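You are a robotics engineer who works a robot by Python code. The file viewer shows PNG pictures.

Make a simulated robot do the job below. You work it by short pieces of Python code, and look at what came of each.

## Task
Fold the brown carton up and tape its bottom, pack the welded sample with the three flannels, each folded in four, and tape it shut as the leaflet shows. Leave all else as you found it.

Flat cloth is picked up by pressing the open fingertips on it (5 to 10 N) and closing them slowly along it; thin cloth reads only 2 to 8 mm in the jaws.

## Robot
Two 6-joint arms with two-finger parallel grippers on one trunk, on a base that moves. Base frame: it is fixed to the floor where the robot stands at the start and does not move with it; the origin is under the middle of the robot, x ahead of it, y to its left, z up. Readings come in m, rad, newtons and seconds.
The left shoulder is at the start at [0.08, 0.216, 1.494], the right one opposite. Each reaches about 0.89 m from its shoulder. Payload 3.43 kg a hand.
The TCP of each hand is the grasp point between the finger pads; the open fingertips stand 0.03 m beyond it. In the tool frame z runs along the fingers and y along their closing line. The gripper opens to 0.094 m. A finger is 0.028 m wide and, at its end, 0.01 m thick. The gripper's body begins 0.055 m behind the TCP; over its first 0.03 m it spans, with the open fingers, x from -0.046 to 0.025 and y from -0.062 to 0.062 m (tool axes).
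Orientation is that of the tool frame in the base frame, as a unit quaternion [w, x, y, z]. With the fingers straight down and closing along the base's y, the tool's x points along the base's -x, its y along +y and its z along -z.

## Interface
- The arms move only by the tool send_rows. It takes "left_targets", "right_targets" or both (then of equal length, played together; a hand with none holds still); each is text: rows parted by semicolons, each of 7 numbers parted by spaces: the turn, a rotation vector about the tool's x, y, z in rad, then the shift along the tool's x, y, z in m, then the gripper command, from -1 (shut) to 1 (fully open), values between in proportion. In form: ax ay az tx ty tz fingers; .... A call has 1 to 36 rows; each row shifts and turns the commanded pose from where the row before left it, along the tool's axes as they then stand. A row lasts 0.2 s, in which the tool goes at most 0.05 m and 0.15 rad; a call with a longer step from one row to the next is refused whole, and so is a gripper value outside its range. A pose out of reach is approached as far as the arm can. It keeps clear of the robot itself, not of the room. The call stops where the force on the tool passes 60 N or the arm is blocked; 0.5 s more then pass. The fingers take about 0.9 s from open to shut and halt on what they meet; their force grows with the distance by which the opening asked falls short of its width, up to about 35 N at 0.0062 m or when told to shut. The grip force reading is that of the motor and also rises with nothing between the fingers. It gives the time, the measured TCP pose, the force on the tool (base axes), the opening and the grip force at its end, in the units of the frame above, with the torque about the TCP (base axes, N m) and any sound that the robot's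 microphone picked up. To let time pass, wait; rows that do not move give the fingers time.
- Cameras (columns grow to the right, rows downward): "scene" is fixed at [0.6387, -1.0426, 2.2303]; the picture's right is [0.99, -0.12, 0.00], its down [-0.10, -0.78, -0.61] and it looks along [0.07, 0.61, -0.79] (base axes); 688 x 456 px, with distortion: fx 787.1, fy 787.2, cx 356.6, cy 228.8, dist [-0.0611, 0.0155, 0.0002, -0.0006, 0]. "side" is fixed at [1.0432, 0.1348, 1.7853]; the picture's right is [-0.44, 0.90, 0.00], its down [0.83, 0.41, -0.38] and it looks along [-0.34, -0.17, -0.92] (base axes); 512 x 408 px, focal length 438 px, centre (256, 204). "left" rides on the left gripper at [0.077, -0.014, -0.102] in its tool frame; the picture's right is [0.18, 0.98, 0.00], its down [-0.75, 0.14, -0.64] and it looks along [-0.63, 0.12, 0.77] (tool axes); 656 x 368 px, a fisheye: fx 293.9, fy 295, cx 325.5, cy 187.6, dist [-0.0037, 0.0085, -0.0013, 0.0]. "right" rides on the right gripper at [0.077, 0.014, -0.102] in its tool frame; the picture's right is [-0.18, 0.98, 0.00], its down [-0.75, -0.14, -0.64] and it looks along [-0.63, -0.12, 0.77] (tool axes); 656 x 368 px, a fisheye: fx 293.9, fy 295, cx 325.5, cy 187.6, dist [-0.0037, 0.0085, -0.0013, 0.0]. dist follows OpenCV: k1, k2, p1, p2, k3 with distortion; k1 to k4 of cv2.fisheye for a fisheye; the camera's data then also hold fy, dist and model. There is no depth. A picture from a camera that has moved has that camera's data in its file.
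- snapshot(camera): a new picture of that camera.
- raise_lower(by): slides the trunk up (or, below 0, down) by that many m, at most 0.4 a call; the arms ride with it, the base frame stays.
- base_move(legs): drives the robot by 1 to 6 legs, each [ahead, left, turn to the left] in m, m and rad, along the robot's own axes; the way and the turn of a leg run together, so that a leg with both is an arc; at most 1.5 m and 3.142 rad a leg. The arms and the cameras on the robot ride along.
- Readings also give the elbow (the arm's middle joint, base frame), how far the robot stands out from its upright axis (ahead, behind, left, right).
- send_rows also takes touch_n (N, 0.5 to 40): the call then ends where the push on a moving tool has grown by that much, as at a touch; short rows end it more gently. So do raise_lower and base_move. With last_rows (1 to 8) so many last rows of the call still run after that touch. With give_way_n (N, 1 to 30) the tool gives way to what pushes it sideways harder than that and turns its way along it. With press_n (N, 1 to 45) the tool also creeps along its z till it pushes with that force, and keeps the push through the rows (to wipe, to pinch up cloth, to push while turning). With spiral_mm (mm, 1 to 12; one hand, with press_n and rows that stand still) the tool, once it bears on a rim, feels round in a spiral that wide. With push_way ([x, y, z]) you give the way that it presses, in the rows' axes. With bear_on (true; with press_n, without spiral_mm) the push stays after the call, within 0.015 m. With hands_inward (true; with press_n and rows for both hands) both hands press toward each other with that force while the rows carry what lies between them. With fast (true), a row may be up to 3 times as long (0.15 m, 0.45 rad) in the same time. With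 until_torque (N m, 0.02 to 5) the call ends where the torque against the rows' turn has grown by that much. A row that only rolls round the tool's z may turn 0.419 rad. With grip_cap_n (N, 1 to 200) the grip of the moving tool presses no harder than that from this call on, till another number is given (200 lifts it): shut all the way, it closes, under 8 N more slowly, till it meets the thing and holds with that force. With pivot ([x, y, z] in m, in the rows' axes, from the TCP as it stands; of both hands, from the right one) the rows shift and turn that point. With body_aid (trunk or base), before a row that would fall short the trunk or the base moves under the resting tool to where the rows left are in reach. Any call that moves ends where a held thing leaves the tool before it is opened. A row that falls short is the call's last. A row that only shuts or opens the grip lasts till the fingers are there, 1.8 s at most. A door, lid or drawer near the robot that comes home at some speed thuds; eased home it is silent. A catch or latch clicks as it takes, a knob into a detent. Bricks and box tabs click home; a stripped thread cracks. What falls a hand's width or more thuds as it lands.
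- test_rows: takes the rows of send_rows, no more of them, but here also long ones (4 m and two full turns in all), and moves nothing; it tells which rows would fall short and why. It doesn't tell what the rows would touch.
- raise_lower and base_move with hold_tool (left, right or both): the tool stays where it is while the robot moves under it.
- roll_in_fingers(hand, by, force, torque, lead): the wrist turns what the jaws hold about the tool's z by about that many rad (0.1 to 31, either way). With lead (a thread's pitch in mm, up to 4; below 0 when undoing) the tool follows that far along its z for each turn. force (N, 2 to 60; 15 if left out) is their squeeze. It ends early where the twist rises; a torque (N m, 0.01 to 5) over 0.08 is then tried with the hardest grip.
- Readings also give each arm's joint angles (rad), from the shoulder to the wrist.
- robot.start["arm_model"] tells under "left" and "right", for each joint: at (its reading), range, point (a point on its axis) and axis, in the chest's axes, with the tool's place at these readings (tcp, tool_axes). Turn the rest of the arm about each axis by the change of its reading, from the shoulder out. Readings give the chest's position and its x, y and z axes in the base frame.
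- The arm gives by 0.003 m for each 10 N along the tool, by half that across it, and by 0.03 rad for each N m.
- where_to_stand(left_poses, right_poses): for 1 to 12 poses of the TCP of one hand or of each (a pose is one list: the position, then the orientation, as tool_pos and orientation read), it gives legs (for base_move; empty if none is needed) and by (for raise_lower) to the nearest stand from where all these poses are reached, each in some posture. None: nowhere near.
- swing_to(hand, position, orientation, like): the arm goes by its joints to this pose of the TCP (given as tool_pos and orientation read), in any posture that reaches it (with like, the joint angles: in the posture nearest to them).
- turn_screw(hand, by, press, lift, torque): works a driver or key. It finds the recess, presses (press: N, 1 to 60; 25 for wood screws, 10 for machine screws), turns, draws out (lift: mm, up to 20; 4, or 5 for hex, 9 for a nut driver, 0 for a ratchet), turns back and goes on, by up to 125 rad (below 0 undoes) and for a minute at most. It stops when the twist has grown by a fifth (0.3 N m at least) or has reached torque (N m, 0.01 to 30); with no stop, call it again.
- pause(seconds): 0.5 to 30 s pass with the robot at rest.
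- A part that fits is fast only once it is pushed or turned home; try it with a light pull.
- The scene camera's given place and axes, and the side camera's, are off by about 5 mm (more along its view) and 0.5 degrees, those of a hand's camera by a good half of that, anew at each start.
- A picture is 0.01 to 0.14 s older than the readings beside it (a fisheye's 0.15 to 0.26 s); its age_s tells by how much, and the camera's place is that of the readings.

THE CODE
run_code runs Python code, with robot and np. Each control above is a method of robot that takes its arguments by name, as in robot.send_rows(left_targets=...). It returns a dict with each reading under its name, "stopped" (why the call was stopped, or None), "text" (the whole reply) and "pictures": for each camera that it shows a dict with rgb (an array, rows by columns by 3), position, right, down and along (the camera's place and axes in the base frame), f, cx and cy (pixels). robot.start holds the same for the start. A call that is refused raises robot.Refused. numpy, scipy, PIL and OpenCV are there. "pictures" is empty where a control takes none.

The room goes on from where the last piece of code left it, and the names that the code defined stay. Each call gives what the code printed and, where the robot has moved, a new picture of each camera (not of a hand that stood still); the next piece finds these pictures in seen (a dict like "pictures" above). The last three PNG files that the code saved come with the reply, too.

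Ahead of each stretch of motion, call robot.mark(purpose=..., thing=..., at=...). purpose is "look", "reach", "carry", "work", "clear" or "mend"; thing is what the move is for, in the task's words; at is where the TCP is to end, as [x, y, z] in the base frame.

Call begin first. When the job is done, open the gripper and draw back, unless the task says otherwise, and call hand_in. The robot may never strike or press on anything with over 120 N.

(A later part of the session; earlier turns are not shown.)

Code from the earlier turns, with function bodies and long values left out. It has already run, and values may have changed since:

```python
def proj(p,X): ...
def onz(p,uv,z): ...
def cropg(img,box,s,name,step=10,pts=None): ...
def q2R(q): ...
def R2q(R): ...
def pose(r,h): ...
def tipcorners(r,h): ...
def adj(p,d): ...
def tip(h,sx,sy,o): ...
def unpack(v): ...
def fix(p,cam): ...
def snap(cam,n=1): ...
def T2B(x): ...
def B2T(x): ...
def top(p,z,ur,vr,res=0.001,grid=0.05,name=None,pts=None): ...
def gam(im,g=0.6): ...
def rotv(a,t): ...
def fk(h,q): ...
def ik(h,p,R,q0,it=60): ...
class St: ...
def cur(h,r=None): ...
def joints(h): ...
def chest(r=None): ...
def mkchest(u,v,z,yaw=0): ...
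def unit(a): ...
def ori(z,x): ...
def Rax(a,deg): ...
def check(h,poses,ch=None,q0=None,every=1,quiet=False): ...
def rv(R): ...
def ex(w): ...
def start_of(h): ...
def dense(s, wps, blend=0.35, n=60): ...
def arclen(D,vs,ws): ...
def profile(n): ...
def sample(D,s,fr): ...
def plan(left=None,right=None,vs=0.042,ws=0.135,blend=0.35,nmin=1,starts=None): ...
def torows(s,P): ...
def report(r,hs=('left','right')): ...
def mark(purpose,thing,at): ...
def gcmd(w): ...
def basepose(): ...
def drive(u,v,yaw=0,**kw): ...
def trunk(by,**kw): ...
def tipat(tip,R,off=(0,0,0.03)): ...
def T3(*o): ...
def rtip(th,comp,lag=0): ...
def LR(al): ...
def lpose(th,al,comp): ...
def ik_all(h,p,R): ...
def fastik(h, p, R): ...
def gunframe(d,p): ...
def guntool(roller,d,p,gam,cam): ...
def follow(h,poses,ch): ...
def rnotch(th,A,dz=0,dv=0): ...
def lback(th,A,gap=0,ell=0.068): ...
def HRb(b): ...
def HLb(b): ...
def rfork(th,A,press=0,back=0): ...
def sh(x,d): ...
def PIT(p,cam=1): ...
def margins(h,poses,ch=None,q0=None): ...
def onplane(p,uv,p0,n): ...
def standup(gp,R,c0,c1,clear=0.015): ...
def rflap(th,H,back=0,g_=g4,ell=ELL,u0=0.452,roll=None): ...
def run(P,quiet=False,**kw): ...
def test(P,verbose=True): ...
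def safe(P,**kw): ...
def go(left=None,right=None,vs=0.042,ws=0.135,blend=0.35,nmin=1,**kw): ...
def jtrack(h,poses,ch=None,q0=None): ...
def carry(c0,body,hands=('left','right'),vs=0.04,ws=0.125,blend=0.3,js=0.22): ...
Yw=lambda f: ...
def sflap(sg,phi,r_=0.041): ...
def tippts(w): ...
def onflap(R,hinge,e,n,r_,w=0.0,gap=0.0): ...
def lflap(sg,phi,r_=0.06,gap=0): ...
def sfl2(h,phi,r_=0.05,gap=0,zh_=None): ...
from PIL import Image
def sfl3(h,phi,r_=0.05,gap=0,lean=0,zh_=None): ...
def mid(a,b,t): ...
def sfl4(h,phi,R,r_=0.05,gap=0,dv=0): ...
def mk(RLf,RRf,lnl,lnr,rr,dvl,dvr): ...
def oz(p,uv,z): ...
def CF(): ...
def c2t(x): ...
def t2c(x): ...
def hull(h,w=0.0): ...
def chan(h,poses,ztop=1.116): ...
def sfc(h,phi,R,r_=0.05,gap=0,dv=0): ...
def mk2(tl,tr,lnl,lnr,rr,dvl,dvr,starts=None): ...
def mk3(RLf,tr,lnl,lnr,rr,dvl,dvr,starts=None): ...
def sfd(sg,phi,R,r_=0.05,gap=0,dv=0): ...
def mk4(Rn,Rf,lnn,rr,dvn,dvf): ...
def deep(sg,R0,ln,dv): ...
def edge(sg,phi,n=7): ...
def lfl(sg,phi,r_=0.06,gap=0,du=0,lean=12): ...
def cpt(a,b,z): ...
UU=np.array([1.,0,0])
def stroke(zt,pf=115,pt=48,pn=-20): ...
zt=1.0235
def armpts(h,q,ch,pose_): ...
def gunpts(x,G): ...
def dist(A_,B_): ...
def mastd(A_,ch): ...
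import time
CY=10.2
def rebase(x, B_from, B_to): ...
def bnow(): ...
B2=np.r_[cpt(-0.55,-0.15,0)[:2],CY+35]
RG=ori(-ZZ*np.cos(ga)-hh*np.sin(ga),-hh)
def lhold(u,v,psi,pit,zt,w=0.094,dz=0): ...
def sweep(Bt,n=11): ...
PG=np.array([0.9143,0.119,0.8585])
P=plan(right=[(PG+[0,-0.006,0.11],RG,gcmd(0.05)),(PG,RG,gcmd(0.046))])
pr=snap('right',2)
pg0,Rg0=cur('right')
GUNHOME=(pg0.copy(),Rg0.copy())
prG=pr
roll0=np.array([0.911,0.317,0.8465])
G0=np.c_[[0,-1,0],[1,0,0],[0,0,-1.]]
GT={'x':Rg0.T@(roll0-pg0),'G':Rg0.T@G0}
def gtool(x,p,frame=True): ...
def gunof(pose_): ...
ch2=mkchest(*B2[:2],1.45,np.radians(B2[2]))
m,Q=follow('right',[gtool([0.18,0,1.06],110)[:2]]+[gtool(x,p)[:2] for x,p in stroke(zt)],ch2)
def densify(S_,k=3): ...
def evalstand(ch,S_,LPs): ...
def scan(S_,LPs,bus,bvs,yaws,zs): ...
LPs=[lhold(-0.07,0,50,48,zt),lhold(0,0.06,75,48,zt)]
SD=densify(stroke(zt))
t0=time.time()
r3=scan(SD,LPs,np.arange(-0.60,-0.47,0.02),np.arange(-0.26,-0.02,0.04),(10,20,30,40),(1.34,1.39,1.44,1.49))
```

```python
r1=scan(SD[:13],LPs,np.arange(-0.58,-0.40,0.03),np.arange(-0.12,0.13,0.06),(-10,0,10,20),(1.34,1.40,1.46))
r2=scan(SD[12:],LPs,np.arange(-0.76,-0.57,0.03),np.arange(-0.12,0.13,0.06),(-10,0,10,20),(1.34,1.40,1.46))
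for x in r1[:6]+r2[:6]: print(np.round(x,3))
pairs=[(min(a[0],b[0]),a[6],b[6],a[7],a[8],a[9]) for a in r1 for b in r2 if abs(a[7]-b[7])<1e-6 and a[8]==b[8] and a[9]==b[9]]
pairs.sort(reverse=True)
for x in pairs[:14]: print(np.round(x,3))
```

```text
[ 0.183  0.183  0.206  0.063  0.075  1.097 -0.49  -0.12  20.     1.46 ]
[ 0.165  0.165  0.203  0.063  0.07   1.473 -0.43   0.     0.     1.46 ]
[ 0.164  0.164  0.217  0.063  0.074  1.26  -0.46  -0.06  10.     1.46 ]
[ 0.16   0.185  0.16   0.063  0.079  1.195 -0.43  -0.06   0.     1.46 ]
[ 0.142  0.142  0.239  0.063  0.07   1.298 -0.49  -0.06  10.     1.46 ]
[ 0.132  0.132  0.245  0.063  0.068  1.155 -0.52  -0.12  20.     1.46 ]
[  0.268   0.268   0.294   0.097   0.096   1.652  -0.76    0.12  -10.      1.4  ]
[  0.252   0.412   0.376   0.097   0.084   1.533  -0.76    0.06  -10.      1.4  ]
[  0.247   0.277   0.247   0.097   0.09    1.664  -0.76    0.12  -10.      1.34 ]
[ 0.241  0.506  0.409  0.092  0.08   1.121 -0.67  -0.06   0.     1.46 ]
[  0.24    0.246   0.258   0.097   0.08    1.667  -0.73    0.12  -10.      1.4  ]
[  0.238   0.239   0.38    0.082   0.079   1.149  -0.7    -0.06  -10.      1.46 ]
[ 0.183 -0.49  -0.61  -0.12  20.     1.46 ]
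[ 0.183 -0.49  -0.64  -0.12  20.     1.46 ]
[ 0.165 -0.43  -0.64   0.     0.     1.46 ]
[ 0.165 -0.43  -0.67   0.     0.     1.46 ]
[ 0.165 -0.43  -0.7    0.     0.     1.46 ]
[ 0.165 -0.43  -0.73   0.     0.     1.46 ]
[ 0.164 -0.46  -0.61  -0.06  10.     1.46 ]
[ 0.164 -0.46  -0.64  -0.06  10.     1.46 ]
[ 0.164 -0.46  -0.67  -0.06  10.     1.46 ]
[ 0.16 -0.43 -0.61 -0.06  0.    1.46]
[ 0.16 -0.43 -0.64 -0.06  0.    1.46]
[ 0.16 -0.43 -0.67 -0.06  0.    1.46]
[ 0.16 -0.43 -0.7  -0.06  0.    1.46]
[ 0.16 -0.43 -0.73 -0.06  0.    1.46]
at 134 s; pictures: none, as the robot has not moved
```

```python
S1=np.r_[cpt(-0.45,-0.03,0)[:2],CY+5]; S2=np.r_[cpt(-0.65,-0.03,0)[:2],CY+5]; B1=bnow(); print(S1,S2,B1)
chS1=mkchest(*S1[:2],1.461,np.radians(S1[2])); chS2=mkchest(*S2[:2],1.461,np.radians(S2[2]))
RDY=gtool([0.185,0,1.05],108)
def allq(h,pose_,ch):
    c,C=ch; return fastik(h,C.T@(pose_[0]-c),C.T@pose_[1])
print(allq('right',RDY,chS1))
q1=[q for q in allq('right',RDY,chS1)[0] if q[4]>0][0]
print(jtrack('right',[gtool(x,p) for x,p in stroke(zt)[:5]],chS1,q1).round(2))
print(jtrack('right',[gtool(x,p) for x,p in stroke(zt)[4:]],chS2,q1).round(2))
LIFT=(pg0+[-0.01,0,0.20],Rg0,-1)
q0=jtrack('right',[LIFT])[0]; print(q0)
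c,C=chest()
for t in np.linspace(0,1,11):
    p,R,_,_=fk('right',q0+(q1-q0)*t); p=C@p+c; R=C@R; x,G=gunof((p,R)); gp=gunpts(x,G)
    print('%.1f tcp'%t,p.round(3),'roller',x.round(3),'low %.3f'%(gp[:,2]-gp[:,3]).min(),'vmin %.2f'%gp[:,1].min())
Lr=c2t(lhold(-0.075,0.0,50,48,zt,dz=0.095)); print(rebase(Lr,S1,B1)[0],margins('left',[Lr,c2t(lhold(-0.07,0,50,48,zt)),c2t(lhold(0,0.06,75,48,zt))],chS1))
```

```text
[ 0.19   -0.3105 15.2   ] [-0.0068 -0.3459 15.2   ] [ 0.2174 -0.0221 45.1558]
([array([ 0.0479,  0.7894,  1.035 , -1.7445,  1.5965,  1.9605]), array([ 0.0479,  0.7894,  1.035 ,  1.3971, -1.5965, -1.1811])], np.float64(0.6278492386658032))
[[ 0.05  0.73  0.86 -1.74  1.57  1.85]
 [ 0.04  0.62  1.26 -1.74  1.6   2.  ]
 [ 0.03  0.34  1.78 -1.77  1.57  1.82]
 [ 0.   -0.13  2.22 -1.78  1.45  1.34]
 [-0.04 -0.44  2.39 -1.77  1.37  1.07]]
[[ 0.03  0.13  1.86 -1.75  1.43  1.09]
 [ 0.01 -0.14  2.11 -1.75  1.4   0.99]
 [-0.03 -0.42  2.15 -1.66  1.3   0.45]
 [-0.05 -0.45  1.77 -1.45  1.28 -0.48]
 [-0.04 -0.2   1.12 -1.33  1.41 -1.21]]
[ 0.3964  0.5395  1.4363  0.1848 -1.9358  1.8528]
0.0 tcp [0.904 0.118 1.059] roller [0.901 0.317 1.047] low 1.002 vmin 0.03
0.1 tcp [0.981 0.133 1.071] roller [0.999 0.331 1.059] low 0.998 vmin 0.05
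0.2 tcp [1.048 0.148 1.112] roller [1.072 0.346 1.103] low 1.020 vmin 0.06
0.3 tcp [1.091 0.174 1.174] roller [1.107 0.373 1.166] low 1.070 vmin 0.09
0.4 tcp [1.105 0.215 1.245] roller [1.101 0.414 1.229] low 1.134 vmin 0.13
0.5 tcp [1.085 0.272 1.309] roller [1.053 0.466 1.273] low 1.193 vmin 0.19
0.6 tcp [1.034 0.336 1.351] roller [0.975 0.514 1.282] low 1.231 vmin 0.27
0.7 tcp [0.961 0.397 1.362] roller [0.882 0.544 1.252] low 1.224 vmin 0.35
0.8 tcp [0.879 0.44  1.341] roller [0.793 0.54  1.19 ] low 1.162 vmin 0.41
0.9 tcp [0.8   0.455 1.295] roller [0.722 0.494 1.115] low 1.087 vmin 0.45
1.0 tcp [0.736 0.439 1.241] roller [0.683 0.41  1.05 ] low 1.022 vmin 0.41
[0.4752 0.2444 1.1502] mar [1.43 0.87 0.05 2.14 0.25 0.22]  min|q6| 1.37 maxdq 0.61 Dmax 0.434 end [-0.06  0.04  1.99  0.72 -1.76  2.05]
at 134 s; pictures: none, as the robot has not moved
```

```python
from scipy.optimize import least_squares
from scipy.interpolate import CubicSpline
S1=np.r_[cpt(-0.465,-0.035,0)[:2],CY+6]; S2=np.r_[cpt(-0.665,-0.035,0)[:2],CY+6]
chS1=mkchest(*S1[:2],1.461,np.radians(S1[2])); chS2=mkchest(*S2[:2],1.461,np.radians(S2[2]))
def poseq(h,q,ch=None):
    c,C=ch or chest(); p,R,_,_=fk(h,q); return C@p+c,C@R
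def wristpath(h,start,q0,end,q1,mids,g=-1,n=61,ch=None):
    # wrist joints run evenly while the TCP follows a spline; model error is blended out at both ends
    pts=[start[0]]+list(mids)+[end[0]]; cs=CubicSpline(np.linspace(0,1,len(pts)),np.array(pts),bc_type='natural'); q=q0[:3].copy(); D=[]; Q=[]
    e0=rv(poseq(h,q0,ch)[1].T@start[1]); e1=rv(poseq(h,q1,ch)[1].T@end[1])
    for s in np.linspace(0,1,n):
        w=q0[3:]+(q1[3:]-q0[3:])*s
        q=least_squares(lambda a:poseq(h,np.r_[a,w],ch)[0]-cs(s),q).x
        R=poseq(h,np.r_[q,w],ch)[1]@ex(e0*max(0,1-3*s)+e1*max(0,3*s-2)); D.append((cs(s),R,g)); Q.append(np.r_[q,w])
    return D,np.array(Q)
def rowsof(D,vs=0.042,ws=0.135,nmin=1):
    s=arclen(D,vs,ws); n=nmin
    while profile(n)[1]<s[-1]: n+=1
    return sample(D,s,profile(n)[0])
END=rebase(RDY,S1,B1); q1=[q for q in allq('right',END,chest())[0] if q[4]>0][0]
UP=(pg0+[0,0,0.07],Rg0,-1); q0=jtrack('right',[UP])[0]
D,Q=wristpath('right',UP,q0,END,q1,[np.array([0.975,0.16,1.09]),np.array([0.93,0.32,1.225])])
D=dense(start_of('right'),[UP],0)[:-1]+D
rows=rowsof(D); print(len(rows))
cart=np.array([np.r_[cpt(a,b,z),0] for a in np.linspace(-.13,.13,9) for b,z in((0.093,1.02),(0.06,1.058),(0.03,1.09),(-0.03,1.09))])
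for d,q in list(zip(D[-61:],Q))[::6]:
    x,G=gunof(d); gp=gunpts(x,G); A_=armpts('right',q,chest(),d)
    print(d[0].round(3),q.round(2),'low %.3f umax %.2f carton %.3f'%((gp[:,2]-gp[:,3]).min(),(gp[:,0]+gp[:,3]).max(),dist(A_,cart)))
Lr=c2t(lhold(-0.065,0.0,50,48,zt,dz=0.095))
PL=plan(left=[rebase(Lr,S1,B1)],nmin=len(rows))['left']; print(margins('left',PL))
P={'left':PL,'right':rows}
test(P)
chk=rows[-1]; extra=[(chk[0],chk[1]@ex(np.array([0,0,s_*2.2])),-1) for s_ in(1,)]
print(robot.test_rows(right_targets=torows(start_of('right'),rows+extra))['text'])
extra=[(chk[0],chk[1]@ex(np.array([0,0,-2.2])),-1)]
print(robot.test_rows(right_targets=torows(start_of('right'),rows+extra))['text'])
```

```text
33
[0.914 0.118 0.929] [ 0.4   0.53  1.04  0.17 -1.54  1.77] low 0.872 umax 0.95 carton 0.092
[0.938 0.121 0.977] [ 0.34  0.29  1.48 -0.02 -1.22  1.79] low 0.897 umax 0.98 carton 0.059
[0.958 0.13  1.025] [ 0.29  0.2   1.6  -0.21 -0.91  1.8 ] low 0.927 umax 1.01 carton 0.051
[0.972 0.15  1.074] [ 0.26  0.18  1.61 -0.4  -0.6   1.82] low 0.963 umax 1.03 carton 0.049
[0.977 0.186 1.122] [ 0.23  0.2   1.56 -0.59 -0.29  1.83] low 1.004 umax 1.03 carton 0.055
[0.97  0.234 1.168] [ 0.22  0.25  1.48 -0.79  0.02  1.85] low 1.044 umax 1.03 carton 0.065
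[0.951 0.287 1.206] [ 0.22  0.34  1.38 -0.98  0.34  1.86] low 1.078 umax 1.01 carton 0.081
[0.917 0.335 1.232] [ 0.21  0.43  1.29 -1.17  0.65  1.88] low 1.082 umax 0.98 carton 0.099
[0.87  0.376 1.243] [ 0.2   0.53  1.22 -1.36  0.96  1.89] low 1.059 umax 0.94 carton 0.123
[0.814 0.411 1.244] [ 0.15  0.65  1.14 -1.55  1.27  1.91] low 1.035 umax 0.88 carton 0.159
[0.753 0.443 1.241] [ 0.06  0.83  0.95 -1.75  1.58  1.92] low 1.022 umax 0.82 carton 0.224
mar [1.47 1.09 0.12 2.2  0.16 0.25]  min|q6| 1.72 maxdq 0.02 Dmax 0.432 end [-0.4  -0.06  2.44  0.38 -1.72  2.75]
TEST: every row is in reach
right hand would fall short: row 34 (row 34: joint 6 at its end (1 is at the shoulder); short by 0.001 m and 1.117 rad; another posture of the arm reaches the last pose; with body_aid the robot looks for a place from which the rows are in reach)
every row is in reach
at 134 s; pictures: scene, side
```

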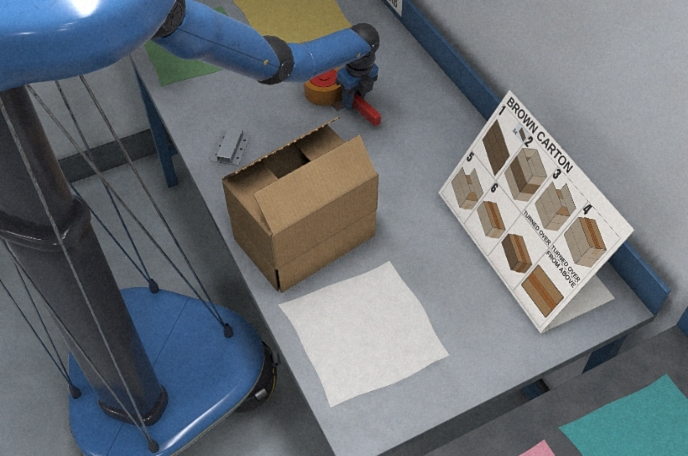

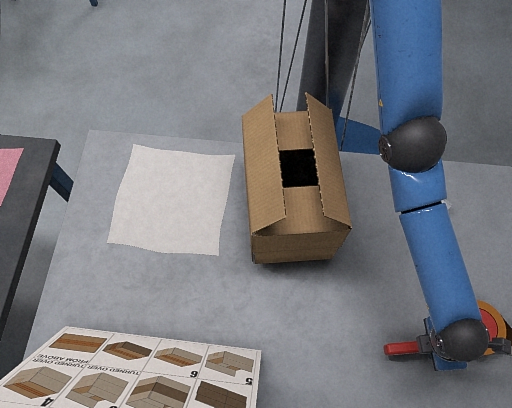

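```python
mark('carry','tape gun',END[0])
r=go(right=[UP],vs=0.03)
pr=snap('right',2)
Image.fromarray(np.vstack([prG['rgb'],pr['rgb']])).resize((1312,1472)).save('a.png')
```

```text
t=135.7 stopped=None
 r p=[0.914  0.1162 0.9292] F=[-1.1 -0.7 -5.3] T=[-0.16 -0.28 -0.09] gap=0.0262 fg=35.1 q=[ 0.4   0.52  1.06  0.16 -1.54  1.78] dev=[-0.2 -1.4  0.2] 0.012
 right joints allow a turn about the tool's z of: [1.222, -4.712] | stops so far: 2, the hardest at 78 N
at 136 s; pictures: scene, right, side, a.png
```

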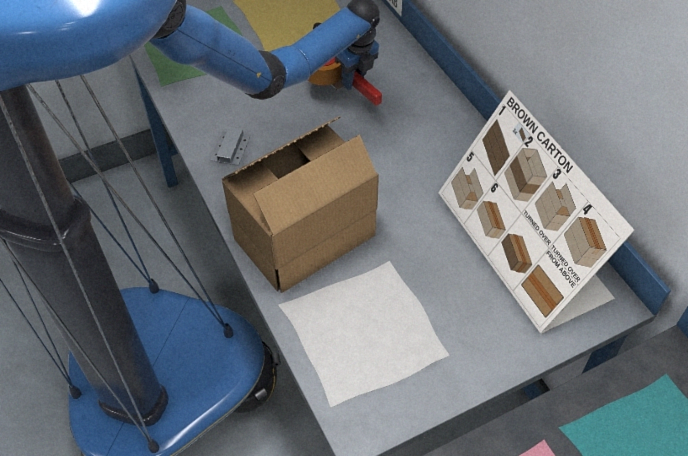

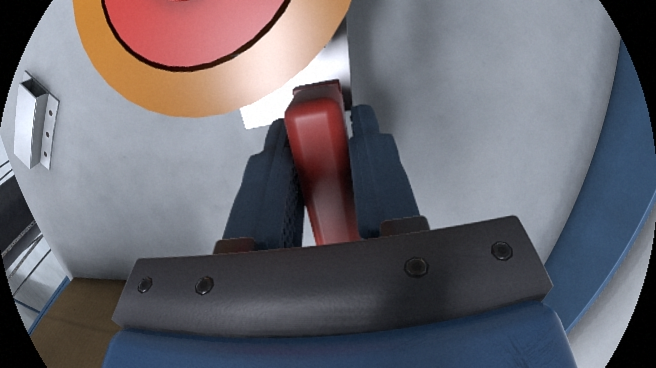

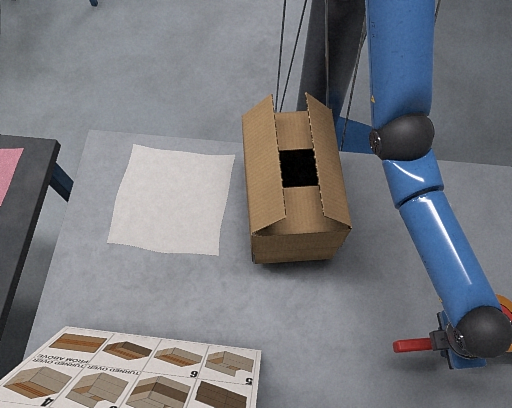

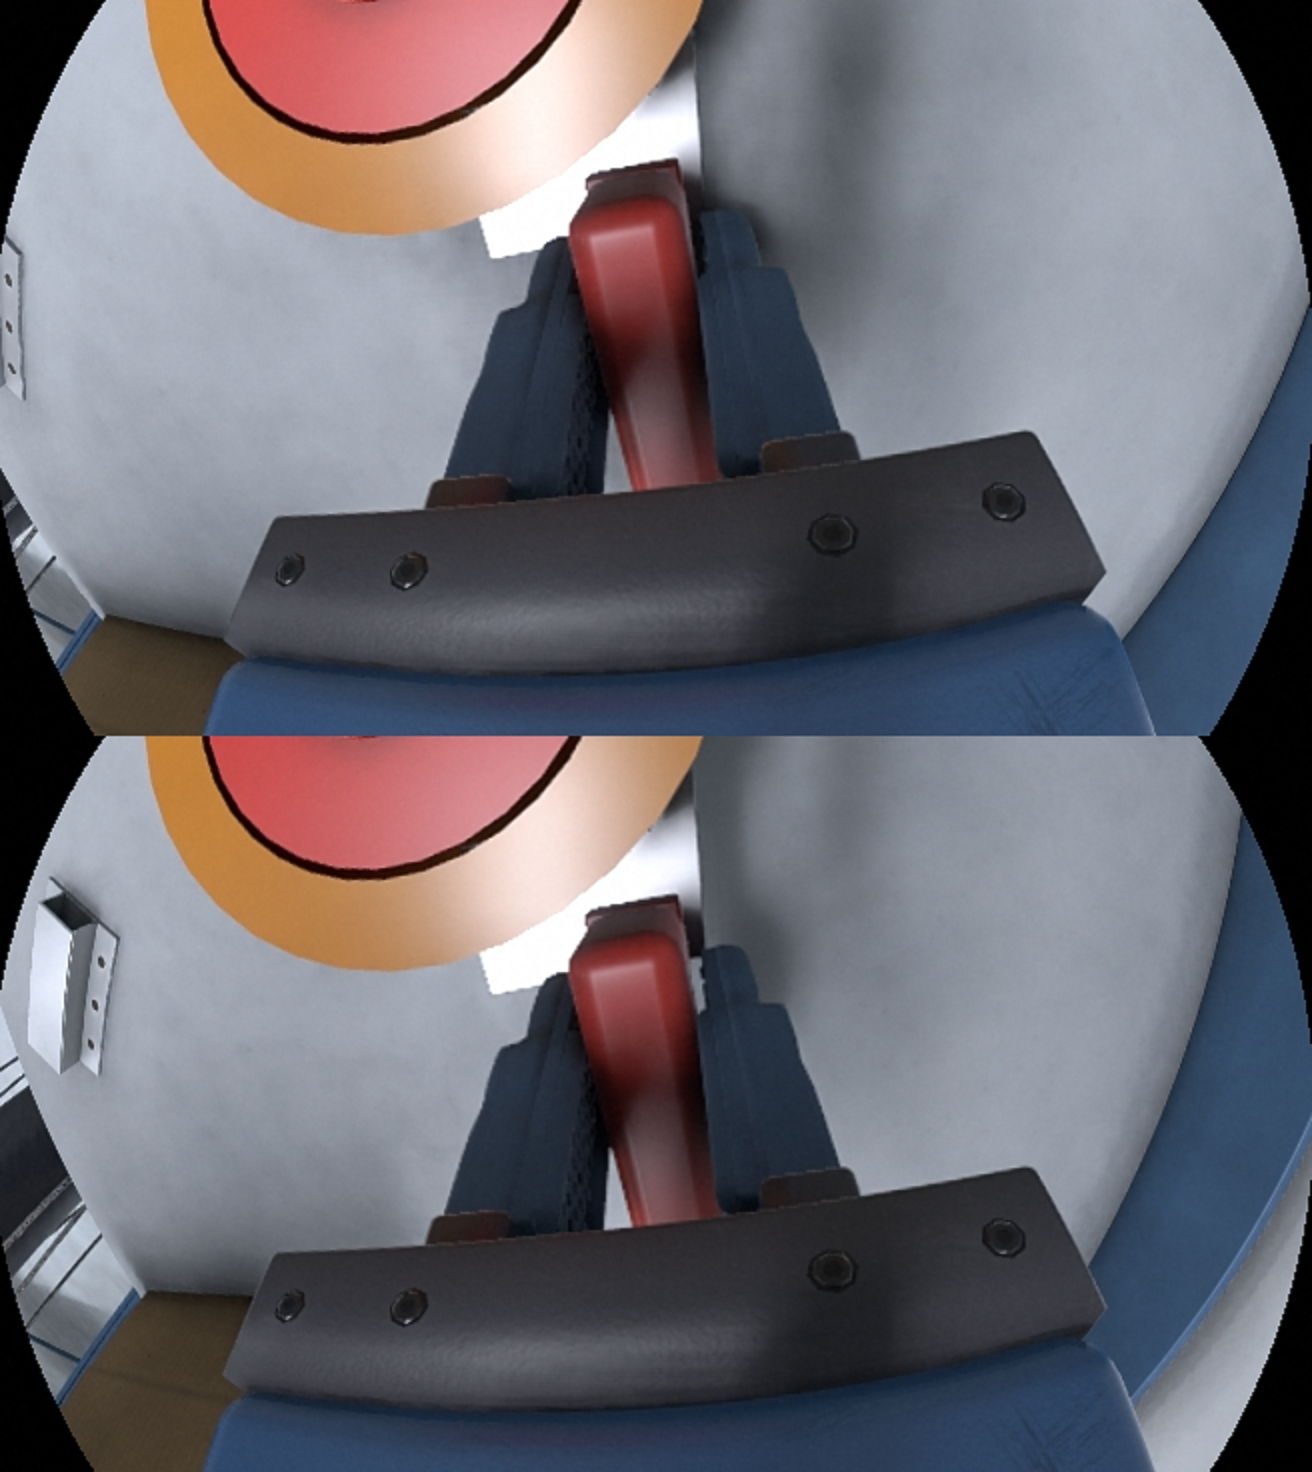

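```python
D,Q=wristpath('right',UP,q0,END,q1,[np.array([0.98,0.16,1.095]),np.array([0.93,0.32,1.225])])
rows=rowsof(D)
P={'left':plan(left=[rebase(Lr,S1,B1)],nmin=len(rows))['left'],'right':rows}
mark('carry','tape gun',END[0])
r=safe(P)
pr=snap('right',2); pl=snap('left',2)
```

```text
t=142.9 stopped=None
 l p=[0.495  0.26   1.1507] F=[0.2 0.2 0.4] T=[-0.01  0.   -0.06] gap=0.0938 fg=0.1 q=[-0.39 -0.06  2.45  0.38 -1.73  2.74] dev=[-1.   0.5  0.5] 0.005
 r p=[0.7521 0.4419 1.2414] F=[ 1.7  0.6 -2.6] T=[-0.07  0.05  0.13] gap=0.0262 fg=34.9 q=[ 0.06  0.83  0.97 -1.74  1.59  1.92] dev=[-0.5 -0.9  0.8] 0.005
 left joints allow a turn about the tool's z of: [5.76, -0.175] | right joints allow a turn about the tool's z of: [1.047, -4.887] | stops so far: 2, the hardest at 78 N
at 143 s; pictures: scene, right, left, side
```

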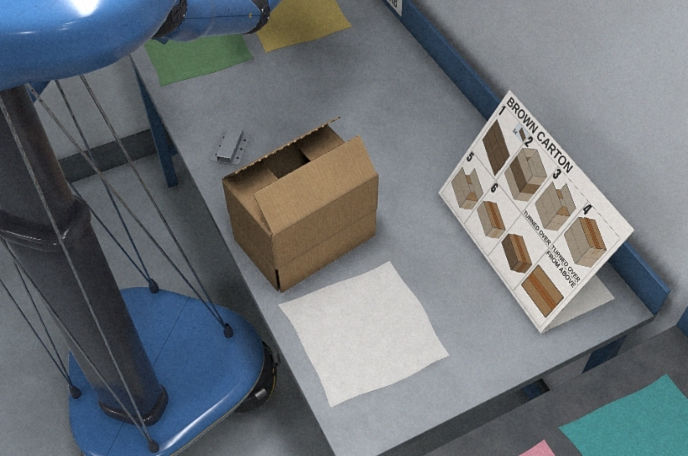

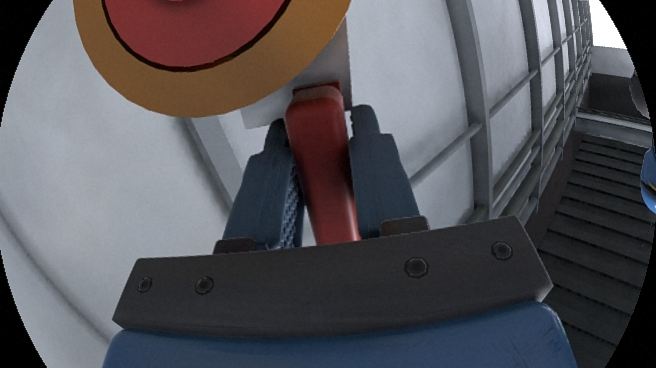

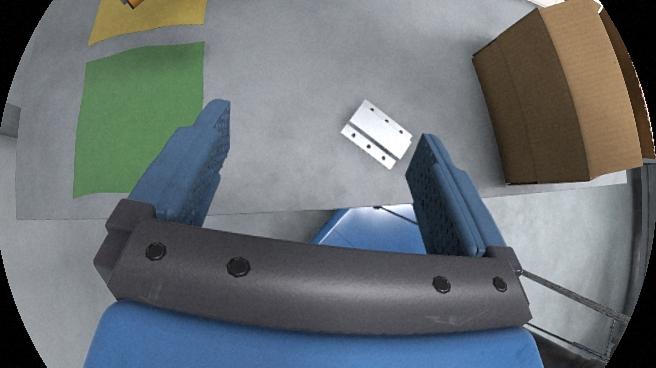

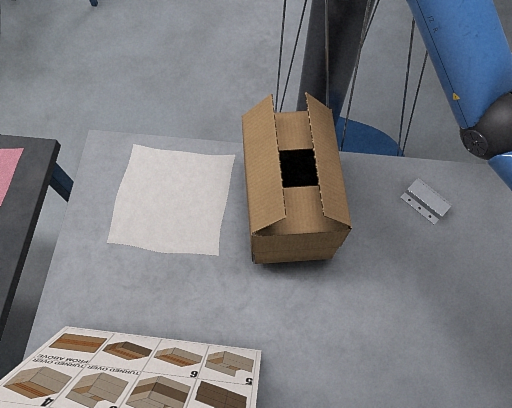

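```python
B0=bnow()
cart=np.array([np.r_[cpt(a,b,z),0] for a in np.linspace(-.133,.133,21) for b,z in((0.093,0.98),(0.093,1.02),(0.06,1.058),(0.03,1.09),(-0.03,1.09),(-0.06,1.058),(-0.093,1.02),(0,1.02))])
ok=True
for B in sweep(S1):
    ch=mkchest(B[0],B[1],1.461,np.radians(B[2])); pr_=rebase(cur('right'),B0,B); pl_=rebase(cur('left'),B0,B)
    x,G=gunof(pr_); A_=armpts('right',joints('right'),ch,pr_); L_=np.vstack([armpts('left',joints('left'),ch,pl_),np.c_[pl_[0]+tippts(0.094)@pl_[1].T,np.zeros(12)]])
    d=(dist(gunpts(x,G),cart),dist(A_,cart),dist(L_,cart)); ok&=min(d)>0.015; print(B.round(3),x.round(3),np.round(d,3))
if ok:
    mark('carry','tape gun',RDY[0])
    r=drive(S1[0],S1[1],np.radians(S1[2]))
    pd=snap('side',4); ps=snap('scene',4); pl=snap('left',3); pr=snap('right',2)
    x,G=gunof(cur('right')); ends=np.array([x+0.025*G[:,2],x-0.025*G[:,2]])
    cropg(pd['rgb'],(220,140,400,320),6,'a.png',10,pts=proj(pd,T2B(ends))); cropg(ps['rgb'],(300,20,460,200),6,'b.png',10,pts=proj(ps,T2B(ends)))
    cropg(pl['rgb'],(0,0,330,200),4,'c.png',20,pts=proj(pl,T2B(ends)))
```

```text
[ 0.218 -0.021 45.156] [0.699 0.416 1.051] [0.477 0.222 0.344]
[ 0.221 -0.052 42.26 ] [0.723 0.361 1.051] [0.42  0.185 0.3  ]
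[ 0.222 -0.082 39.365] [0.744 0.305 1.051] [0.364 0.147 0.258]
[ 0.222 -0.112 36.469] [0.762 0.247 1.051] [0.308 0.117 0.217]
[ 0.22  -0.142 33.574] [0.778 0.189 1.051] [0.252 0.098 0.177]
[ 0.216 -0.172 30.678] [0.791 0.131 1.051] [0.196 0.096 0.141]
[ 0.211 -0.202 27.782] [0.8   0.071 1.051] [0.143 0.095 0.107]
[ 0.205 -0.232 24.887] [0.807 0.012 1.051] [0.093 0.105 0.074]
[ 0.197 -0.261 21.991] [ 0.81  -0.048  1.051] [0.056 0.128 0.039]
[ 0.187 -0.29  19.096] [ 0.811 -0.108  1.051] [0.036 0.131 0.033]
[ 0.176 -0.318 16.2  ] [ 0.808 -0.168  1.051] [0.031 0.143 0.029]
t=145.9 stopped=None
 l p=[ 0.5531 -0.1977  1.151 ] F=[-1.2  0.5  0.2] T=[-0.12  0.08  0.25] gap=0.0938 fg=0.0 q=[-0.4  -0.07  2.45  0.38 -1.73  2.74]
 r p=[ 0.8662 -0.1611  1.242 ] F=[ 0.7  0.4 -3.7] T=[ 0.12  0.36 -0.13] gap=0.0262 fg=35.0 q=[ 0.06  0.83  0.97 -1.75  1.59  1.93]
 stops so far: 2, the hardest at 78 N
base (array([ 0.1709, -0.3142]), np.float64(0.2895119296270821)) [ 0.1759 -0.3127  1.4614]
at 146 s; pictures: scene, right, left, side, a.png, b.png, c.png
```

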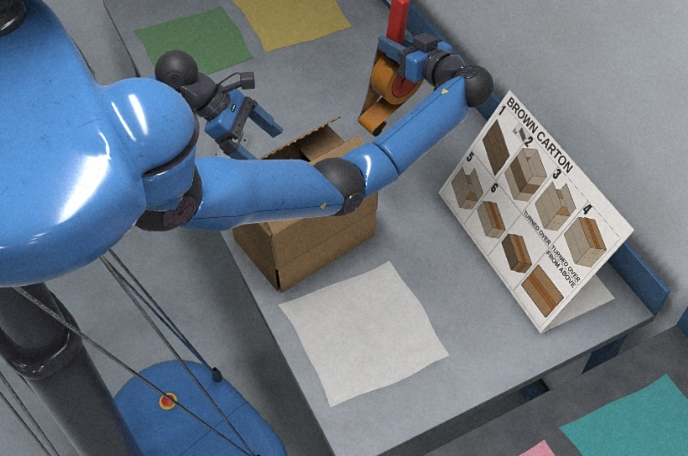

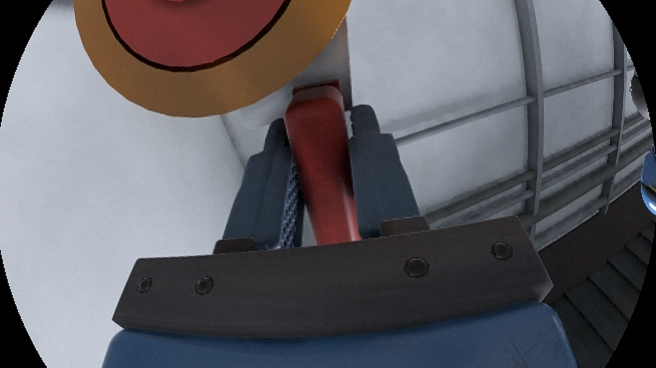

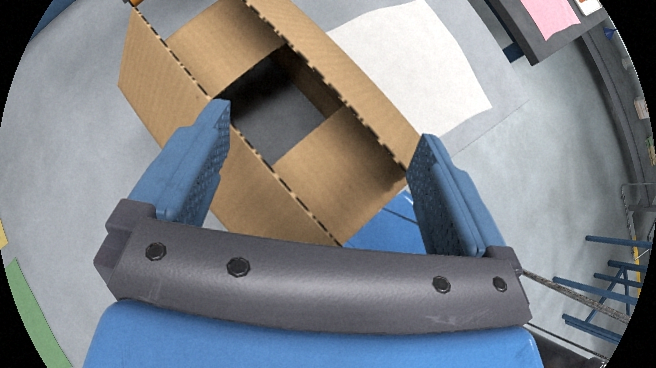

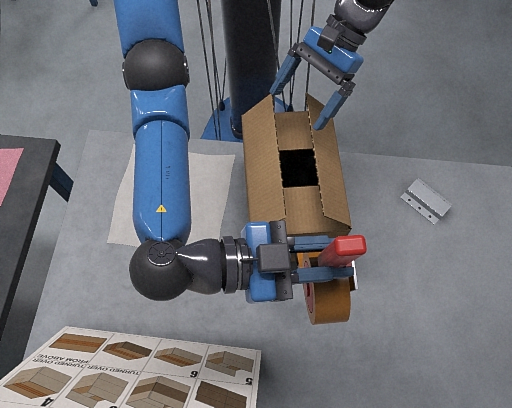

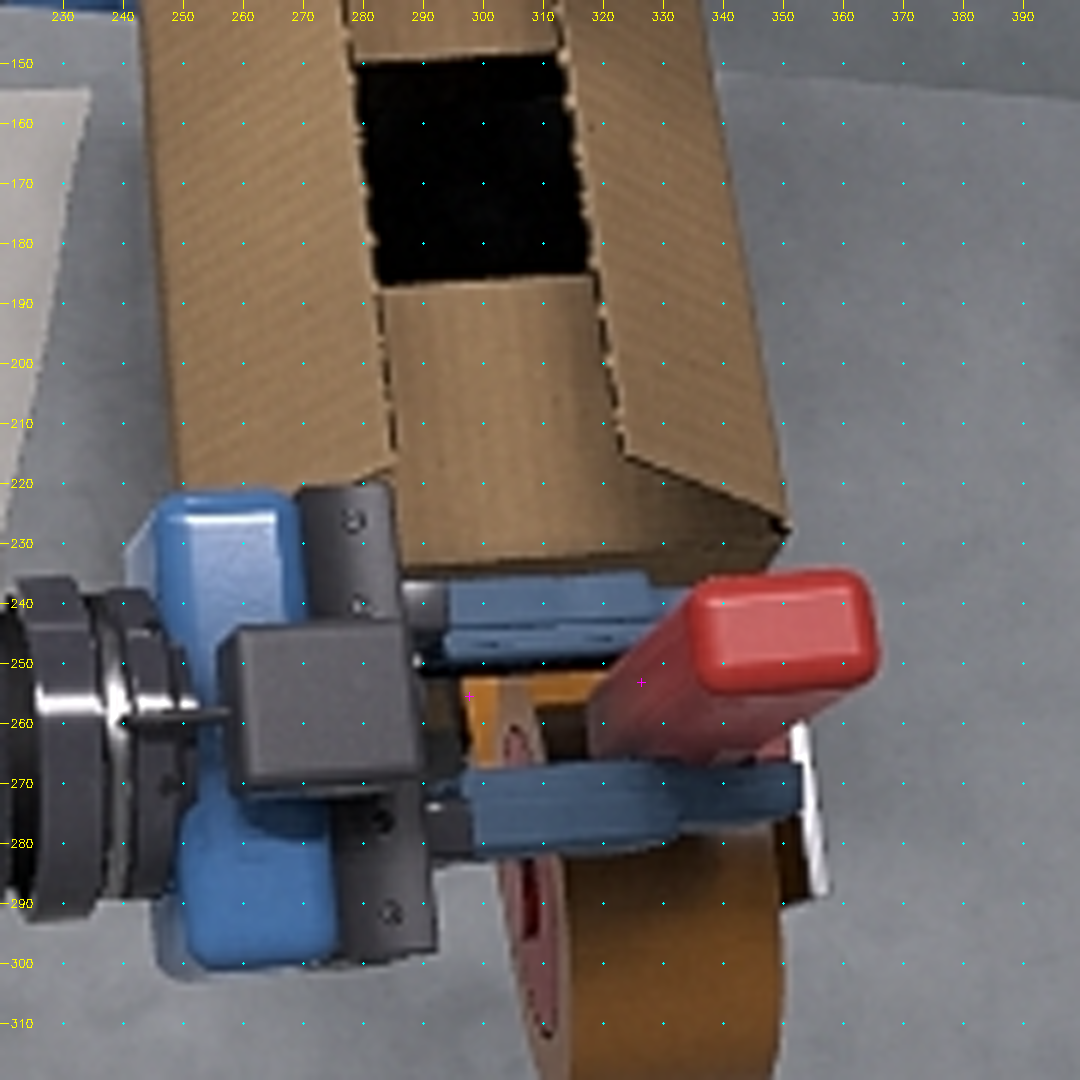

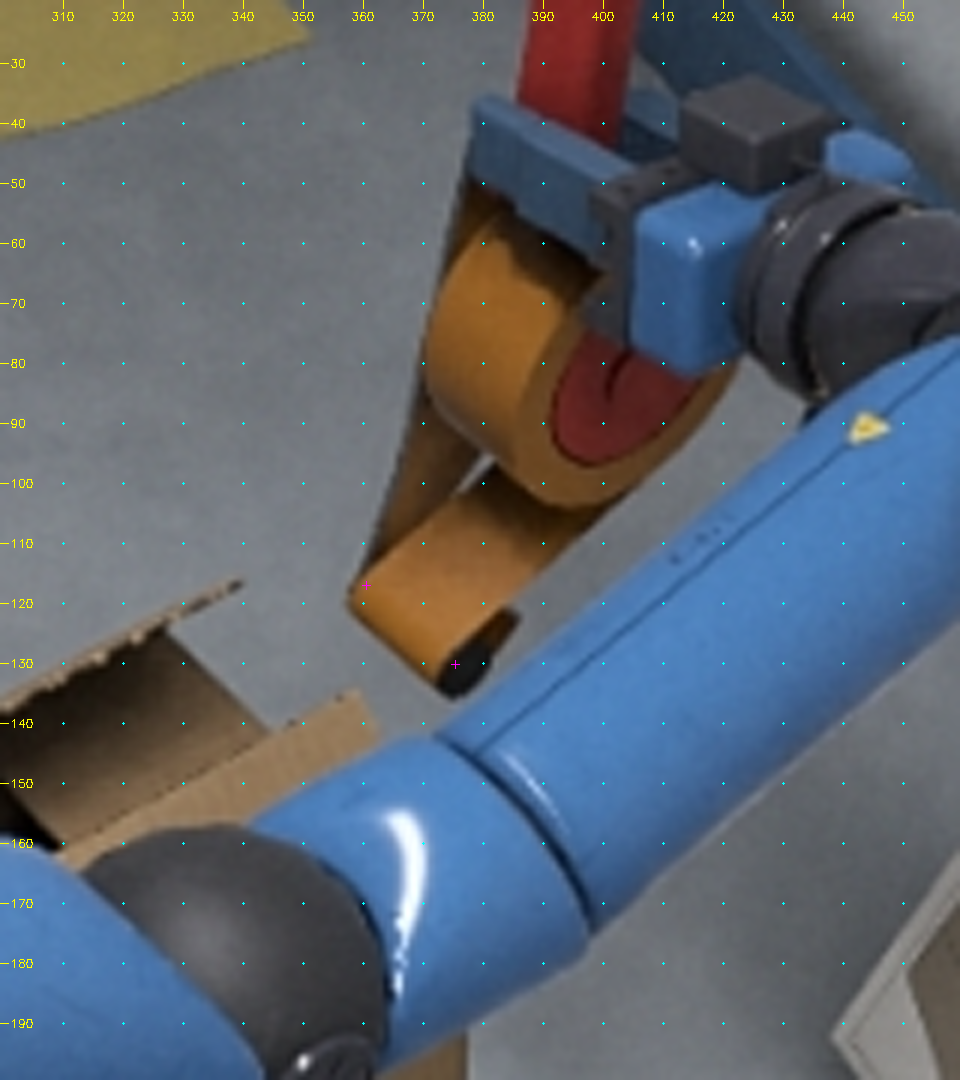

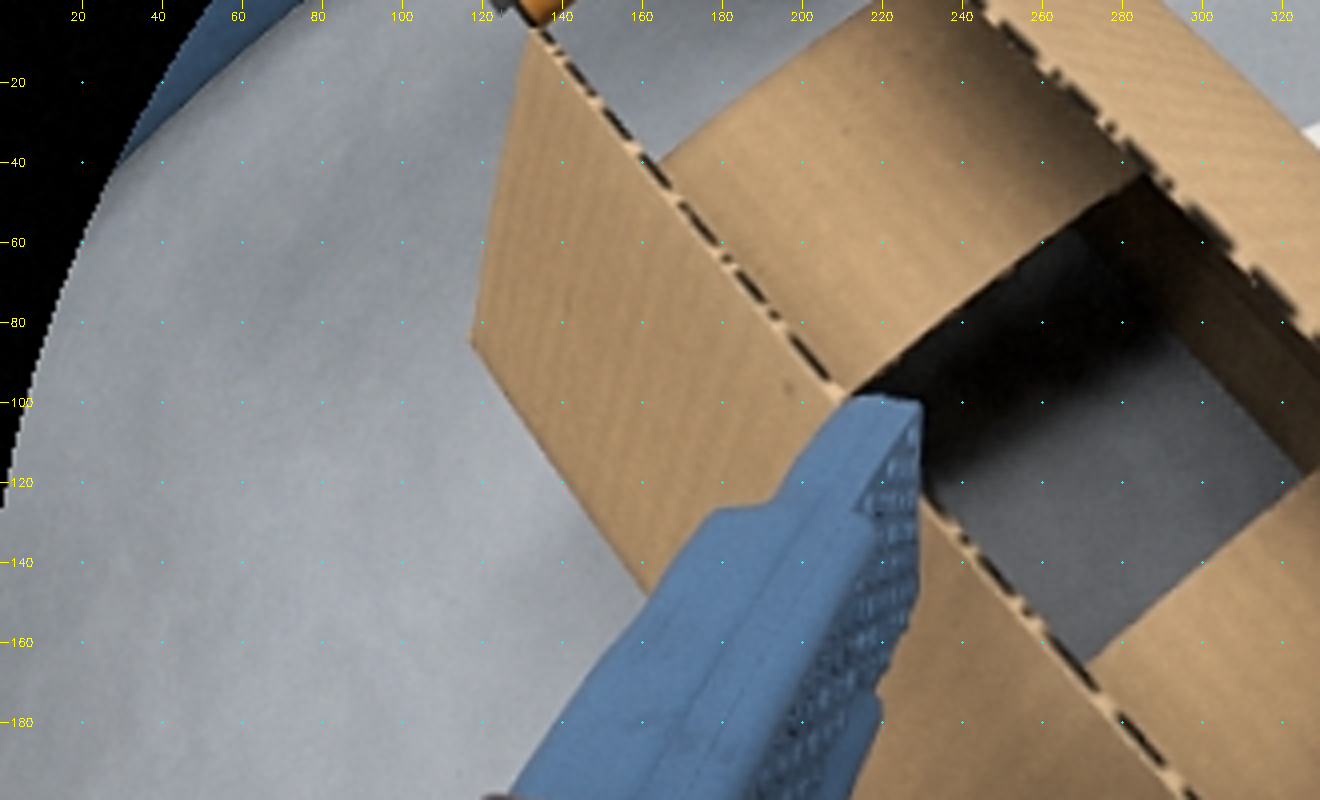

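```python
cropg(ps['rgb'],(350,105,400,145),22,'a.png',5)
def ray(p,uv):
    a=B2T(onz(p,uv,0.5)); c=B2T(np.array(p['position'])); return c,unit(a-c)
def tri_tool(obs):
    A_=np.zeros((3,3)); b=np.zeros(3); L=[]
    for (c,d),(p,R) in obs:
        c=R.T@(c-p); d=R.T@d; M=np.eye(3)-np.outer(d,d); A_+=M; b+=M@c; L.append((c,M))
    x=np.linalg.solve(A_,b); return x,[np.linalg.norm(M@(x-c)).round(4) for c,M in L]
x,e=tri_tool([(ray(ps,(317.6,46.3)),GUNHOME),(ray(ps,(377.3,130.6)),cur('right'))]); print(x,e,'model',GT['x']-0.0245*GT['G'][:,2], 'diff in gun axes',GT['G'].T@(x-GT['x']))
```

```text
Traceback (most recent call last):
  File "code3", line 33, in onz
    d=np.atleast_2d(ray(p,uv)); o=np.array(p['position'])
                    ~~~^^^^^^
  File "code115", line 4, in ray
    a=B2T(onz(p,uv,0.5)); c=B2T(np.array(p['position'])); return c,unit(a-c)
          ~~~^^^^^^^^^^
  File "code3", line 33, in onz
    d=np.atleast_2d(ray(p,uv)); o=np.array(p['position'])
                    ~~~^^^^^^
  File "code115", line 4, in ray
    a=B2T(onz(p,uv,0.5)); c=B2T(np.array(p['position'])); return c,unit(a-c)
          ~~~^^^^^^^^^^
RecursionError: maximum recursion depth exceeded
at 146 s; pictures: a.png
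```

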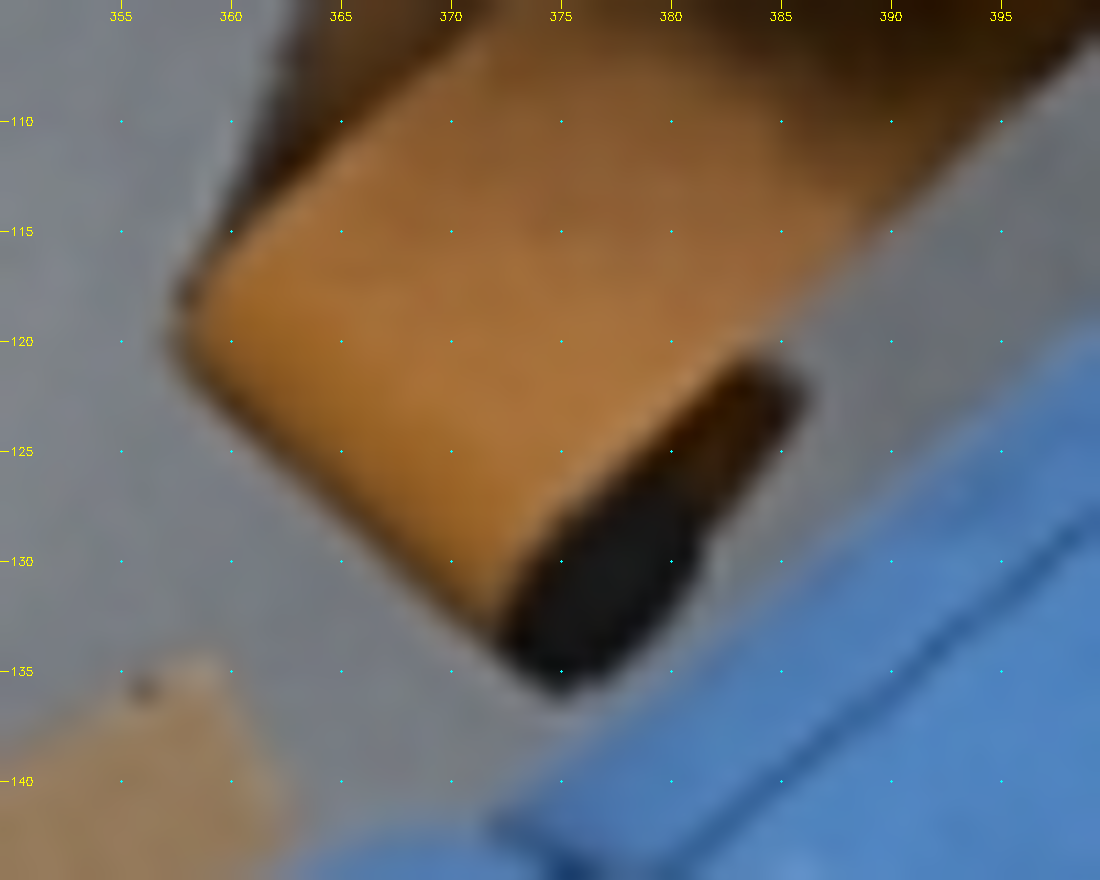

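```python
import linecache
# find every definition of ray in older pieces
import ast,types
def restore(name,piece):
    s=''.join(linecache.getlines('code%d'%piece)); t=ast.parse(s)
    for n in t.body:
        if isinstance(n,ast.FunctionDef) and n.name==name: exec(compile(ast.Module([n],[]),'code%d'%piece,'exec'),globals())
restore('ray',3)
defs={}
for i in range(1,130):
    s=''.join(linecache.getlines('code%d'%i))
    if not s: continue
    try:
        for n in ast.parse(s).body:
            if isinstance(n,ast.FunctionDef): defs.setdefault(n.name,[]).append(i)
    except Exception as e_: pass
print({k:v_ for k,v_ in defs.items() if len(v_)>1}); print('no longer functions:',[k for k in defs if not isinstance(globals().get(k),types.FunctionType)]); print(sorted(defs))
def rayT(p,uv): return B2T(np.array(p['position'])),B2T(ray(p,uv))
def tri_tool(obs):
    A_=np.zeros((3,3)); b=np.zeros(3); L=[]
    for (c,d),(p,R) in obs:
        c=R.T@(c-p); d=R.T@d; M=np.eye(3)-np.outer(d,d); A_+=M; b+=M@c; L.append((c,M))
    x=np.linalg.solve(A_,b); return x,[np.linalg.norm(M@(x-c)).round(4) for c,M in L]
x,e=tri_tool([(rayT(ps,(317.6,46.3)),GUNHOME),(rayT(ps,(377.0,131.0)),cur('right'))]); print(x,e,'diff in gun axes',GT['G'].T@(x-GT['x']))
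```

```text
{'snap': [2, 7], 'ray': [3, 115], 'run': [12, 56], 'test': [12, 56], 'go': [12, 56], 'rtip': [18, 22], 'carry': [46, 63], 'rflap': [53, 55], 'lhold': [96, 101], 'evalstand': [97, 108], 'scan': [98, 108], 'tri_tool': [115, 117]}
no longer functions: ['res', 'tips', 'rayT']
['B2T', 'CF', 'HLb', 'HRb', 'Kmat', 'LR', 'PIT', 'R2q', 'Rax', 'Rc', 'T2B', 'T3', 'adj', 'allq', 'arclen', 'armpts', 'basepose', 'bnow', 'c2t', 'carry', 'chan', 'check', 'chest', 'cpt', 'crop', 'cropg', 'cur', 'deep', 'dense', 'densify', 'dist', 'drive', 'edge', 'evalstand', 'ex', 'fastik', 'fix', 'fk', 'follow', 'gam', 'gcmd', 'go', 'gtool', 'gunframe', 'gunof', 'gunpts', 'guntool', 'hull', 'ik', 'ik_all', 'joints', 'jtrack', 'lback', 'lfl', 'lflap', 'lhold', 'lpose', 'margins', 'mark', 'mastd', 'mid', 'mk', 'mk2', 'mk3', 'mk4', 'mkchest', 'onflap', 'onplane', 'onz', 'ori', 'oz', 'plan', 'pose', 'poseq', 'profile', 'proj', 'q2R', 'ray', 'rayT', 'rebase', 'report', 'res', 'restore', 'rflap', 'rfork', 'rnotch', 'rotv', 'rowsof', 'rtip', 'run', 'rv', 'safe', 'sample', 'scan', 'sfc', 'sfd', 'sfl2', 'sfl3', 'sfl4', 'sflap', 'sh', 'snap', 'standup', 'start_of', 'stroke', 'sweep', 't2c', 'test', 'tip', 'tipat', 'tipcorners', 'tippts', 'tips', 'top', 'torows', 'tri', 'tri_tool', 'trunk', 'unit', 'unpack', 'wristpath']
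[0.1952 0.0312 0.0183] [np.float64(0.0009), np.float64(0.0009)] diff in gun axes [ 0.0015 -0.0009 -0.0285]
at 146 s; pictures: none, as the robot has not moved
```

```python
GT['x']=GT['x']+GT['G']@[0.0015,-0.0009,-0.002]; RRAD=0.012
PSI,PT=42,45
La=lambda dz:c2t(lhold(-0.068,-0.002,PSI,PT,zt,dz=dz))
PRE=gtool([0.133+RRAD+0.016,0,zt-0.058],115)
P=plan(left=[La(0.072)],right=[PRE],vs=0.03)
P2=plan(left=[La(0.03),La(0.0)],vs=0.012,starts={'left':P['left'][-1]})
print(margins('left',P['left']+P2['left'])); print(margins('right',P['right']))
p,R=t2c(La(0))[:2]; X=p+tippts(0.094)@R.T; print(X[X[:,2]<X[:,2].min()+0.005].round(3))
Lh=np.c_[p+hull('left',0.094)@R.T,np.zeros(len(hull('left',0.094)))+0.004]
for u_,p_ in((0.133,85),(0.10,68),(0.08,62),(0.06,62),(0.04,62),(0.06,55)):
    x=np.array([u_,0,zt+RRAD]); rp=gtool(x,p_); q=jtrack('right',[rp])[0]; A_=armpts('right',q,chest(),rp); A_[:,:3]=(A_[:,:3]-CF()[1])@CF()[0]
    print(u_,p_,dist(gunpts(x,gunframe(-UU,p_)),Lh).round(3),dist(A_,Lh).round(3))
test(P)
```

```text
mar [1.37 0.88 0.11 2.5  0.31 0.13]  min|q6| 1.25 maxdq 0.05 Dmax 0.357 end [-0.5  -0.27  2.27  0.26 -1.25  2.81]
mar [1.79 1.3  0.56 1.11 0.42 1.09]  min|q6| 1.56 maxdq 0.11 Dmax 0.672 end [ 0.07  0.86  0.59 -1.74  1.56  1.72]
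[[-0.036  0.034  1.024]
 [-0.033  0.038  1.024]
 [-0.032  0.043  1.027]
 [-0.1   -0.038  1.024]
 [-0.104 -0.041  1.024]
 [-0.109 -0.042  1.027]]
0.133 85 0.121 0.14
0.1 68 0.057 0.071
0.08 62 0.02 0.054
0.06 62 0.002 0.051
0.04 62 -0.012 0.052
0.06 55 -0.011 0.051
TEST: every row is in reach
at 146 s; pictures: scene, side
```

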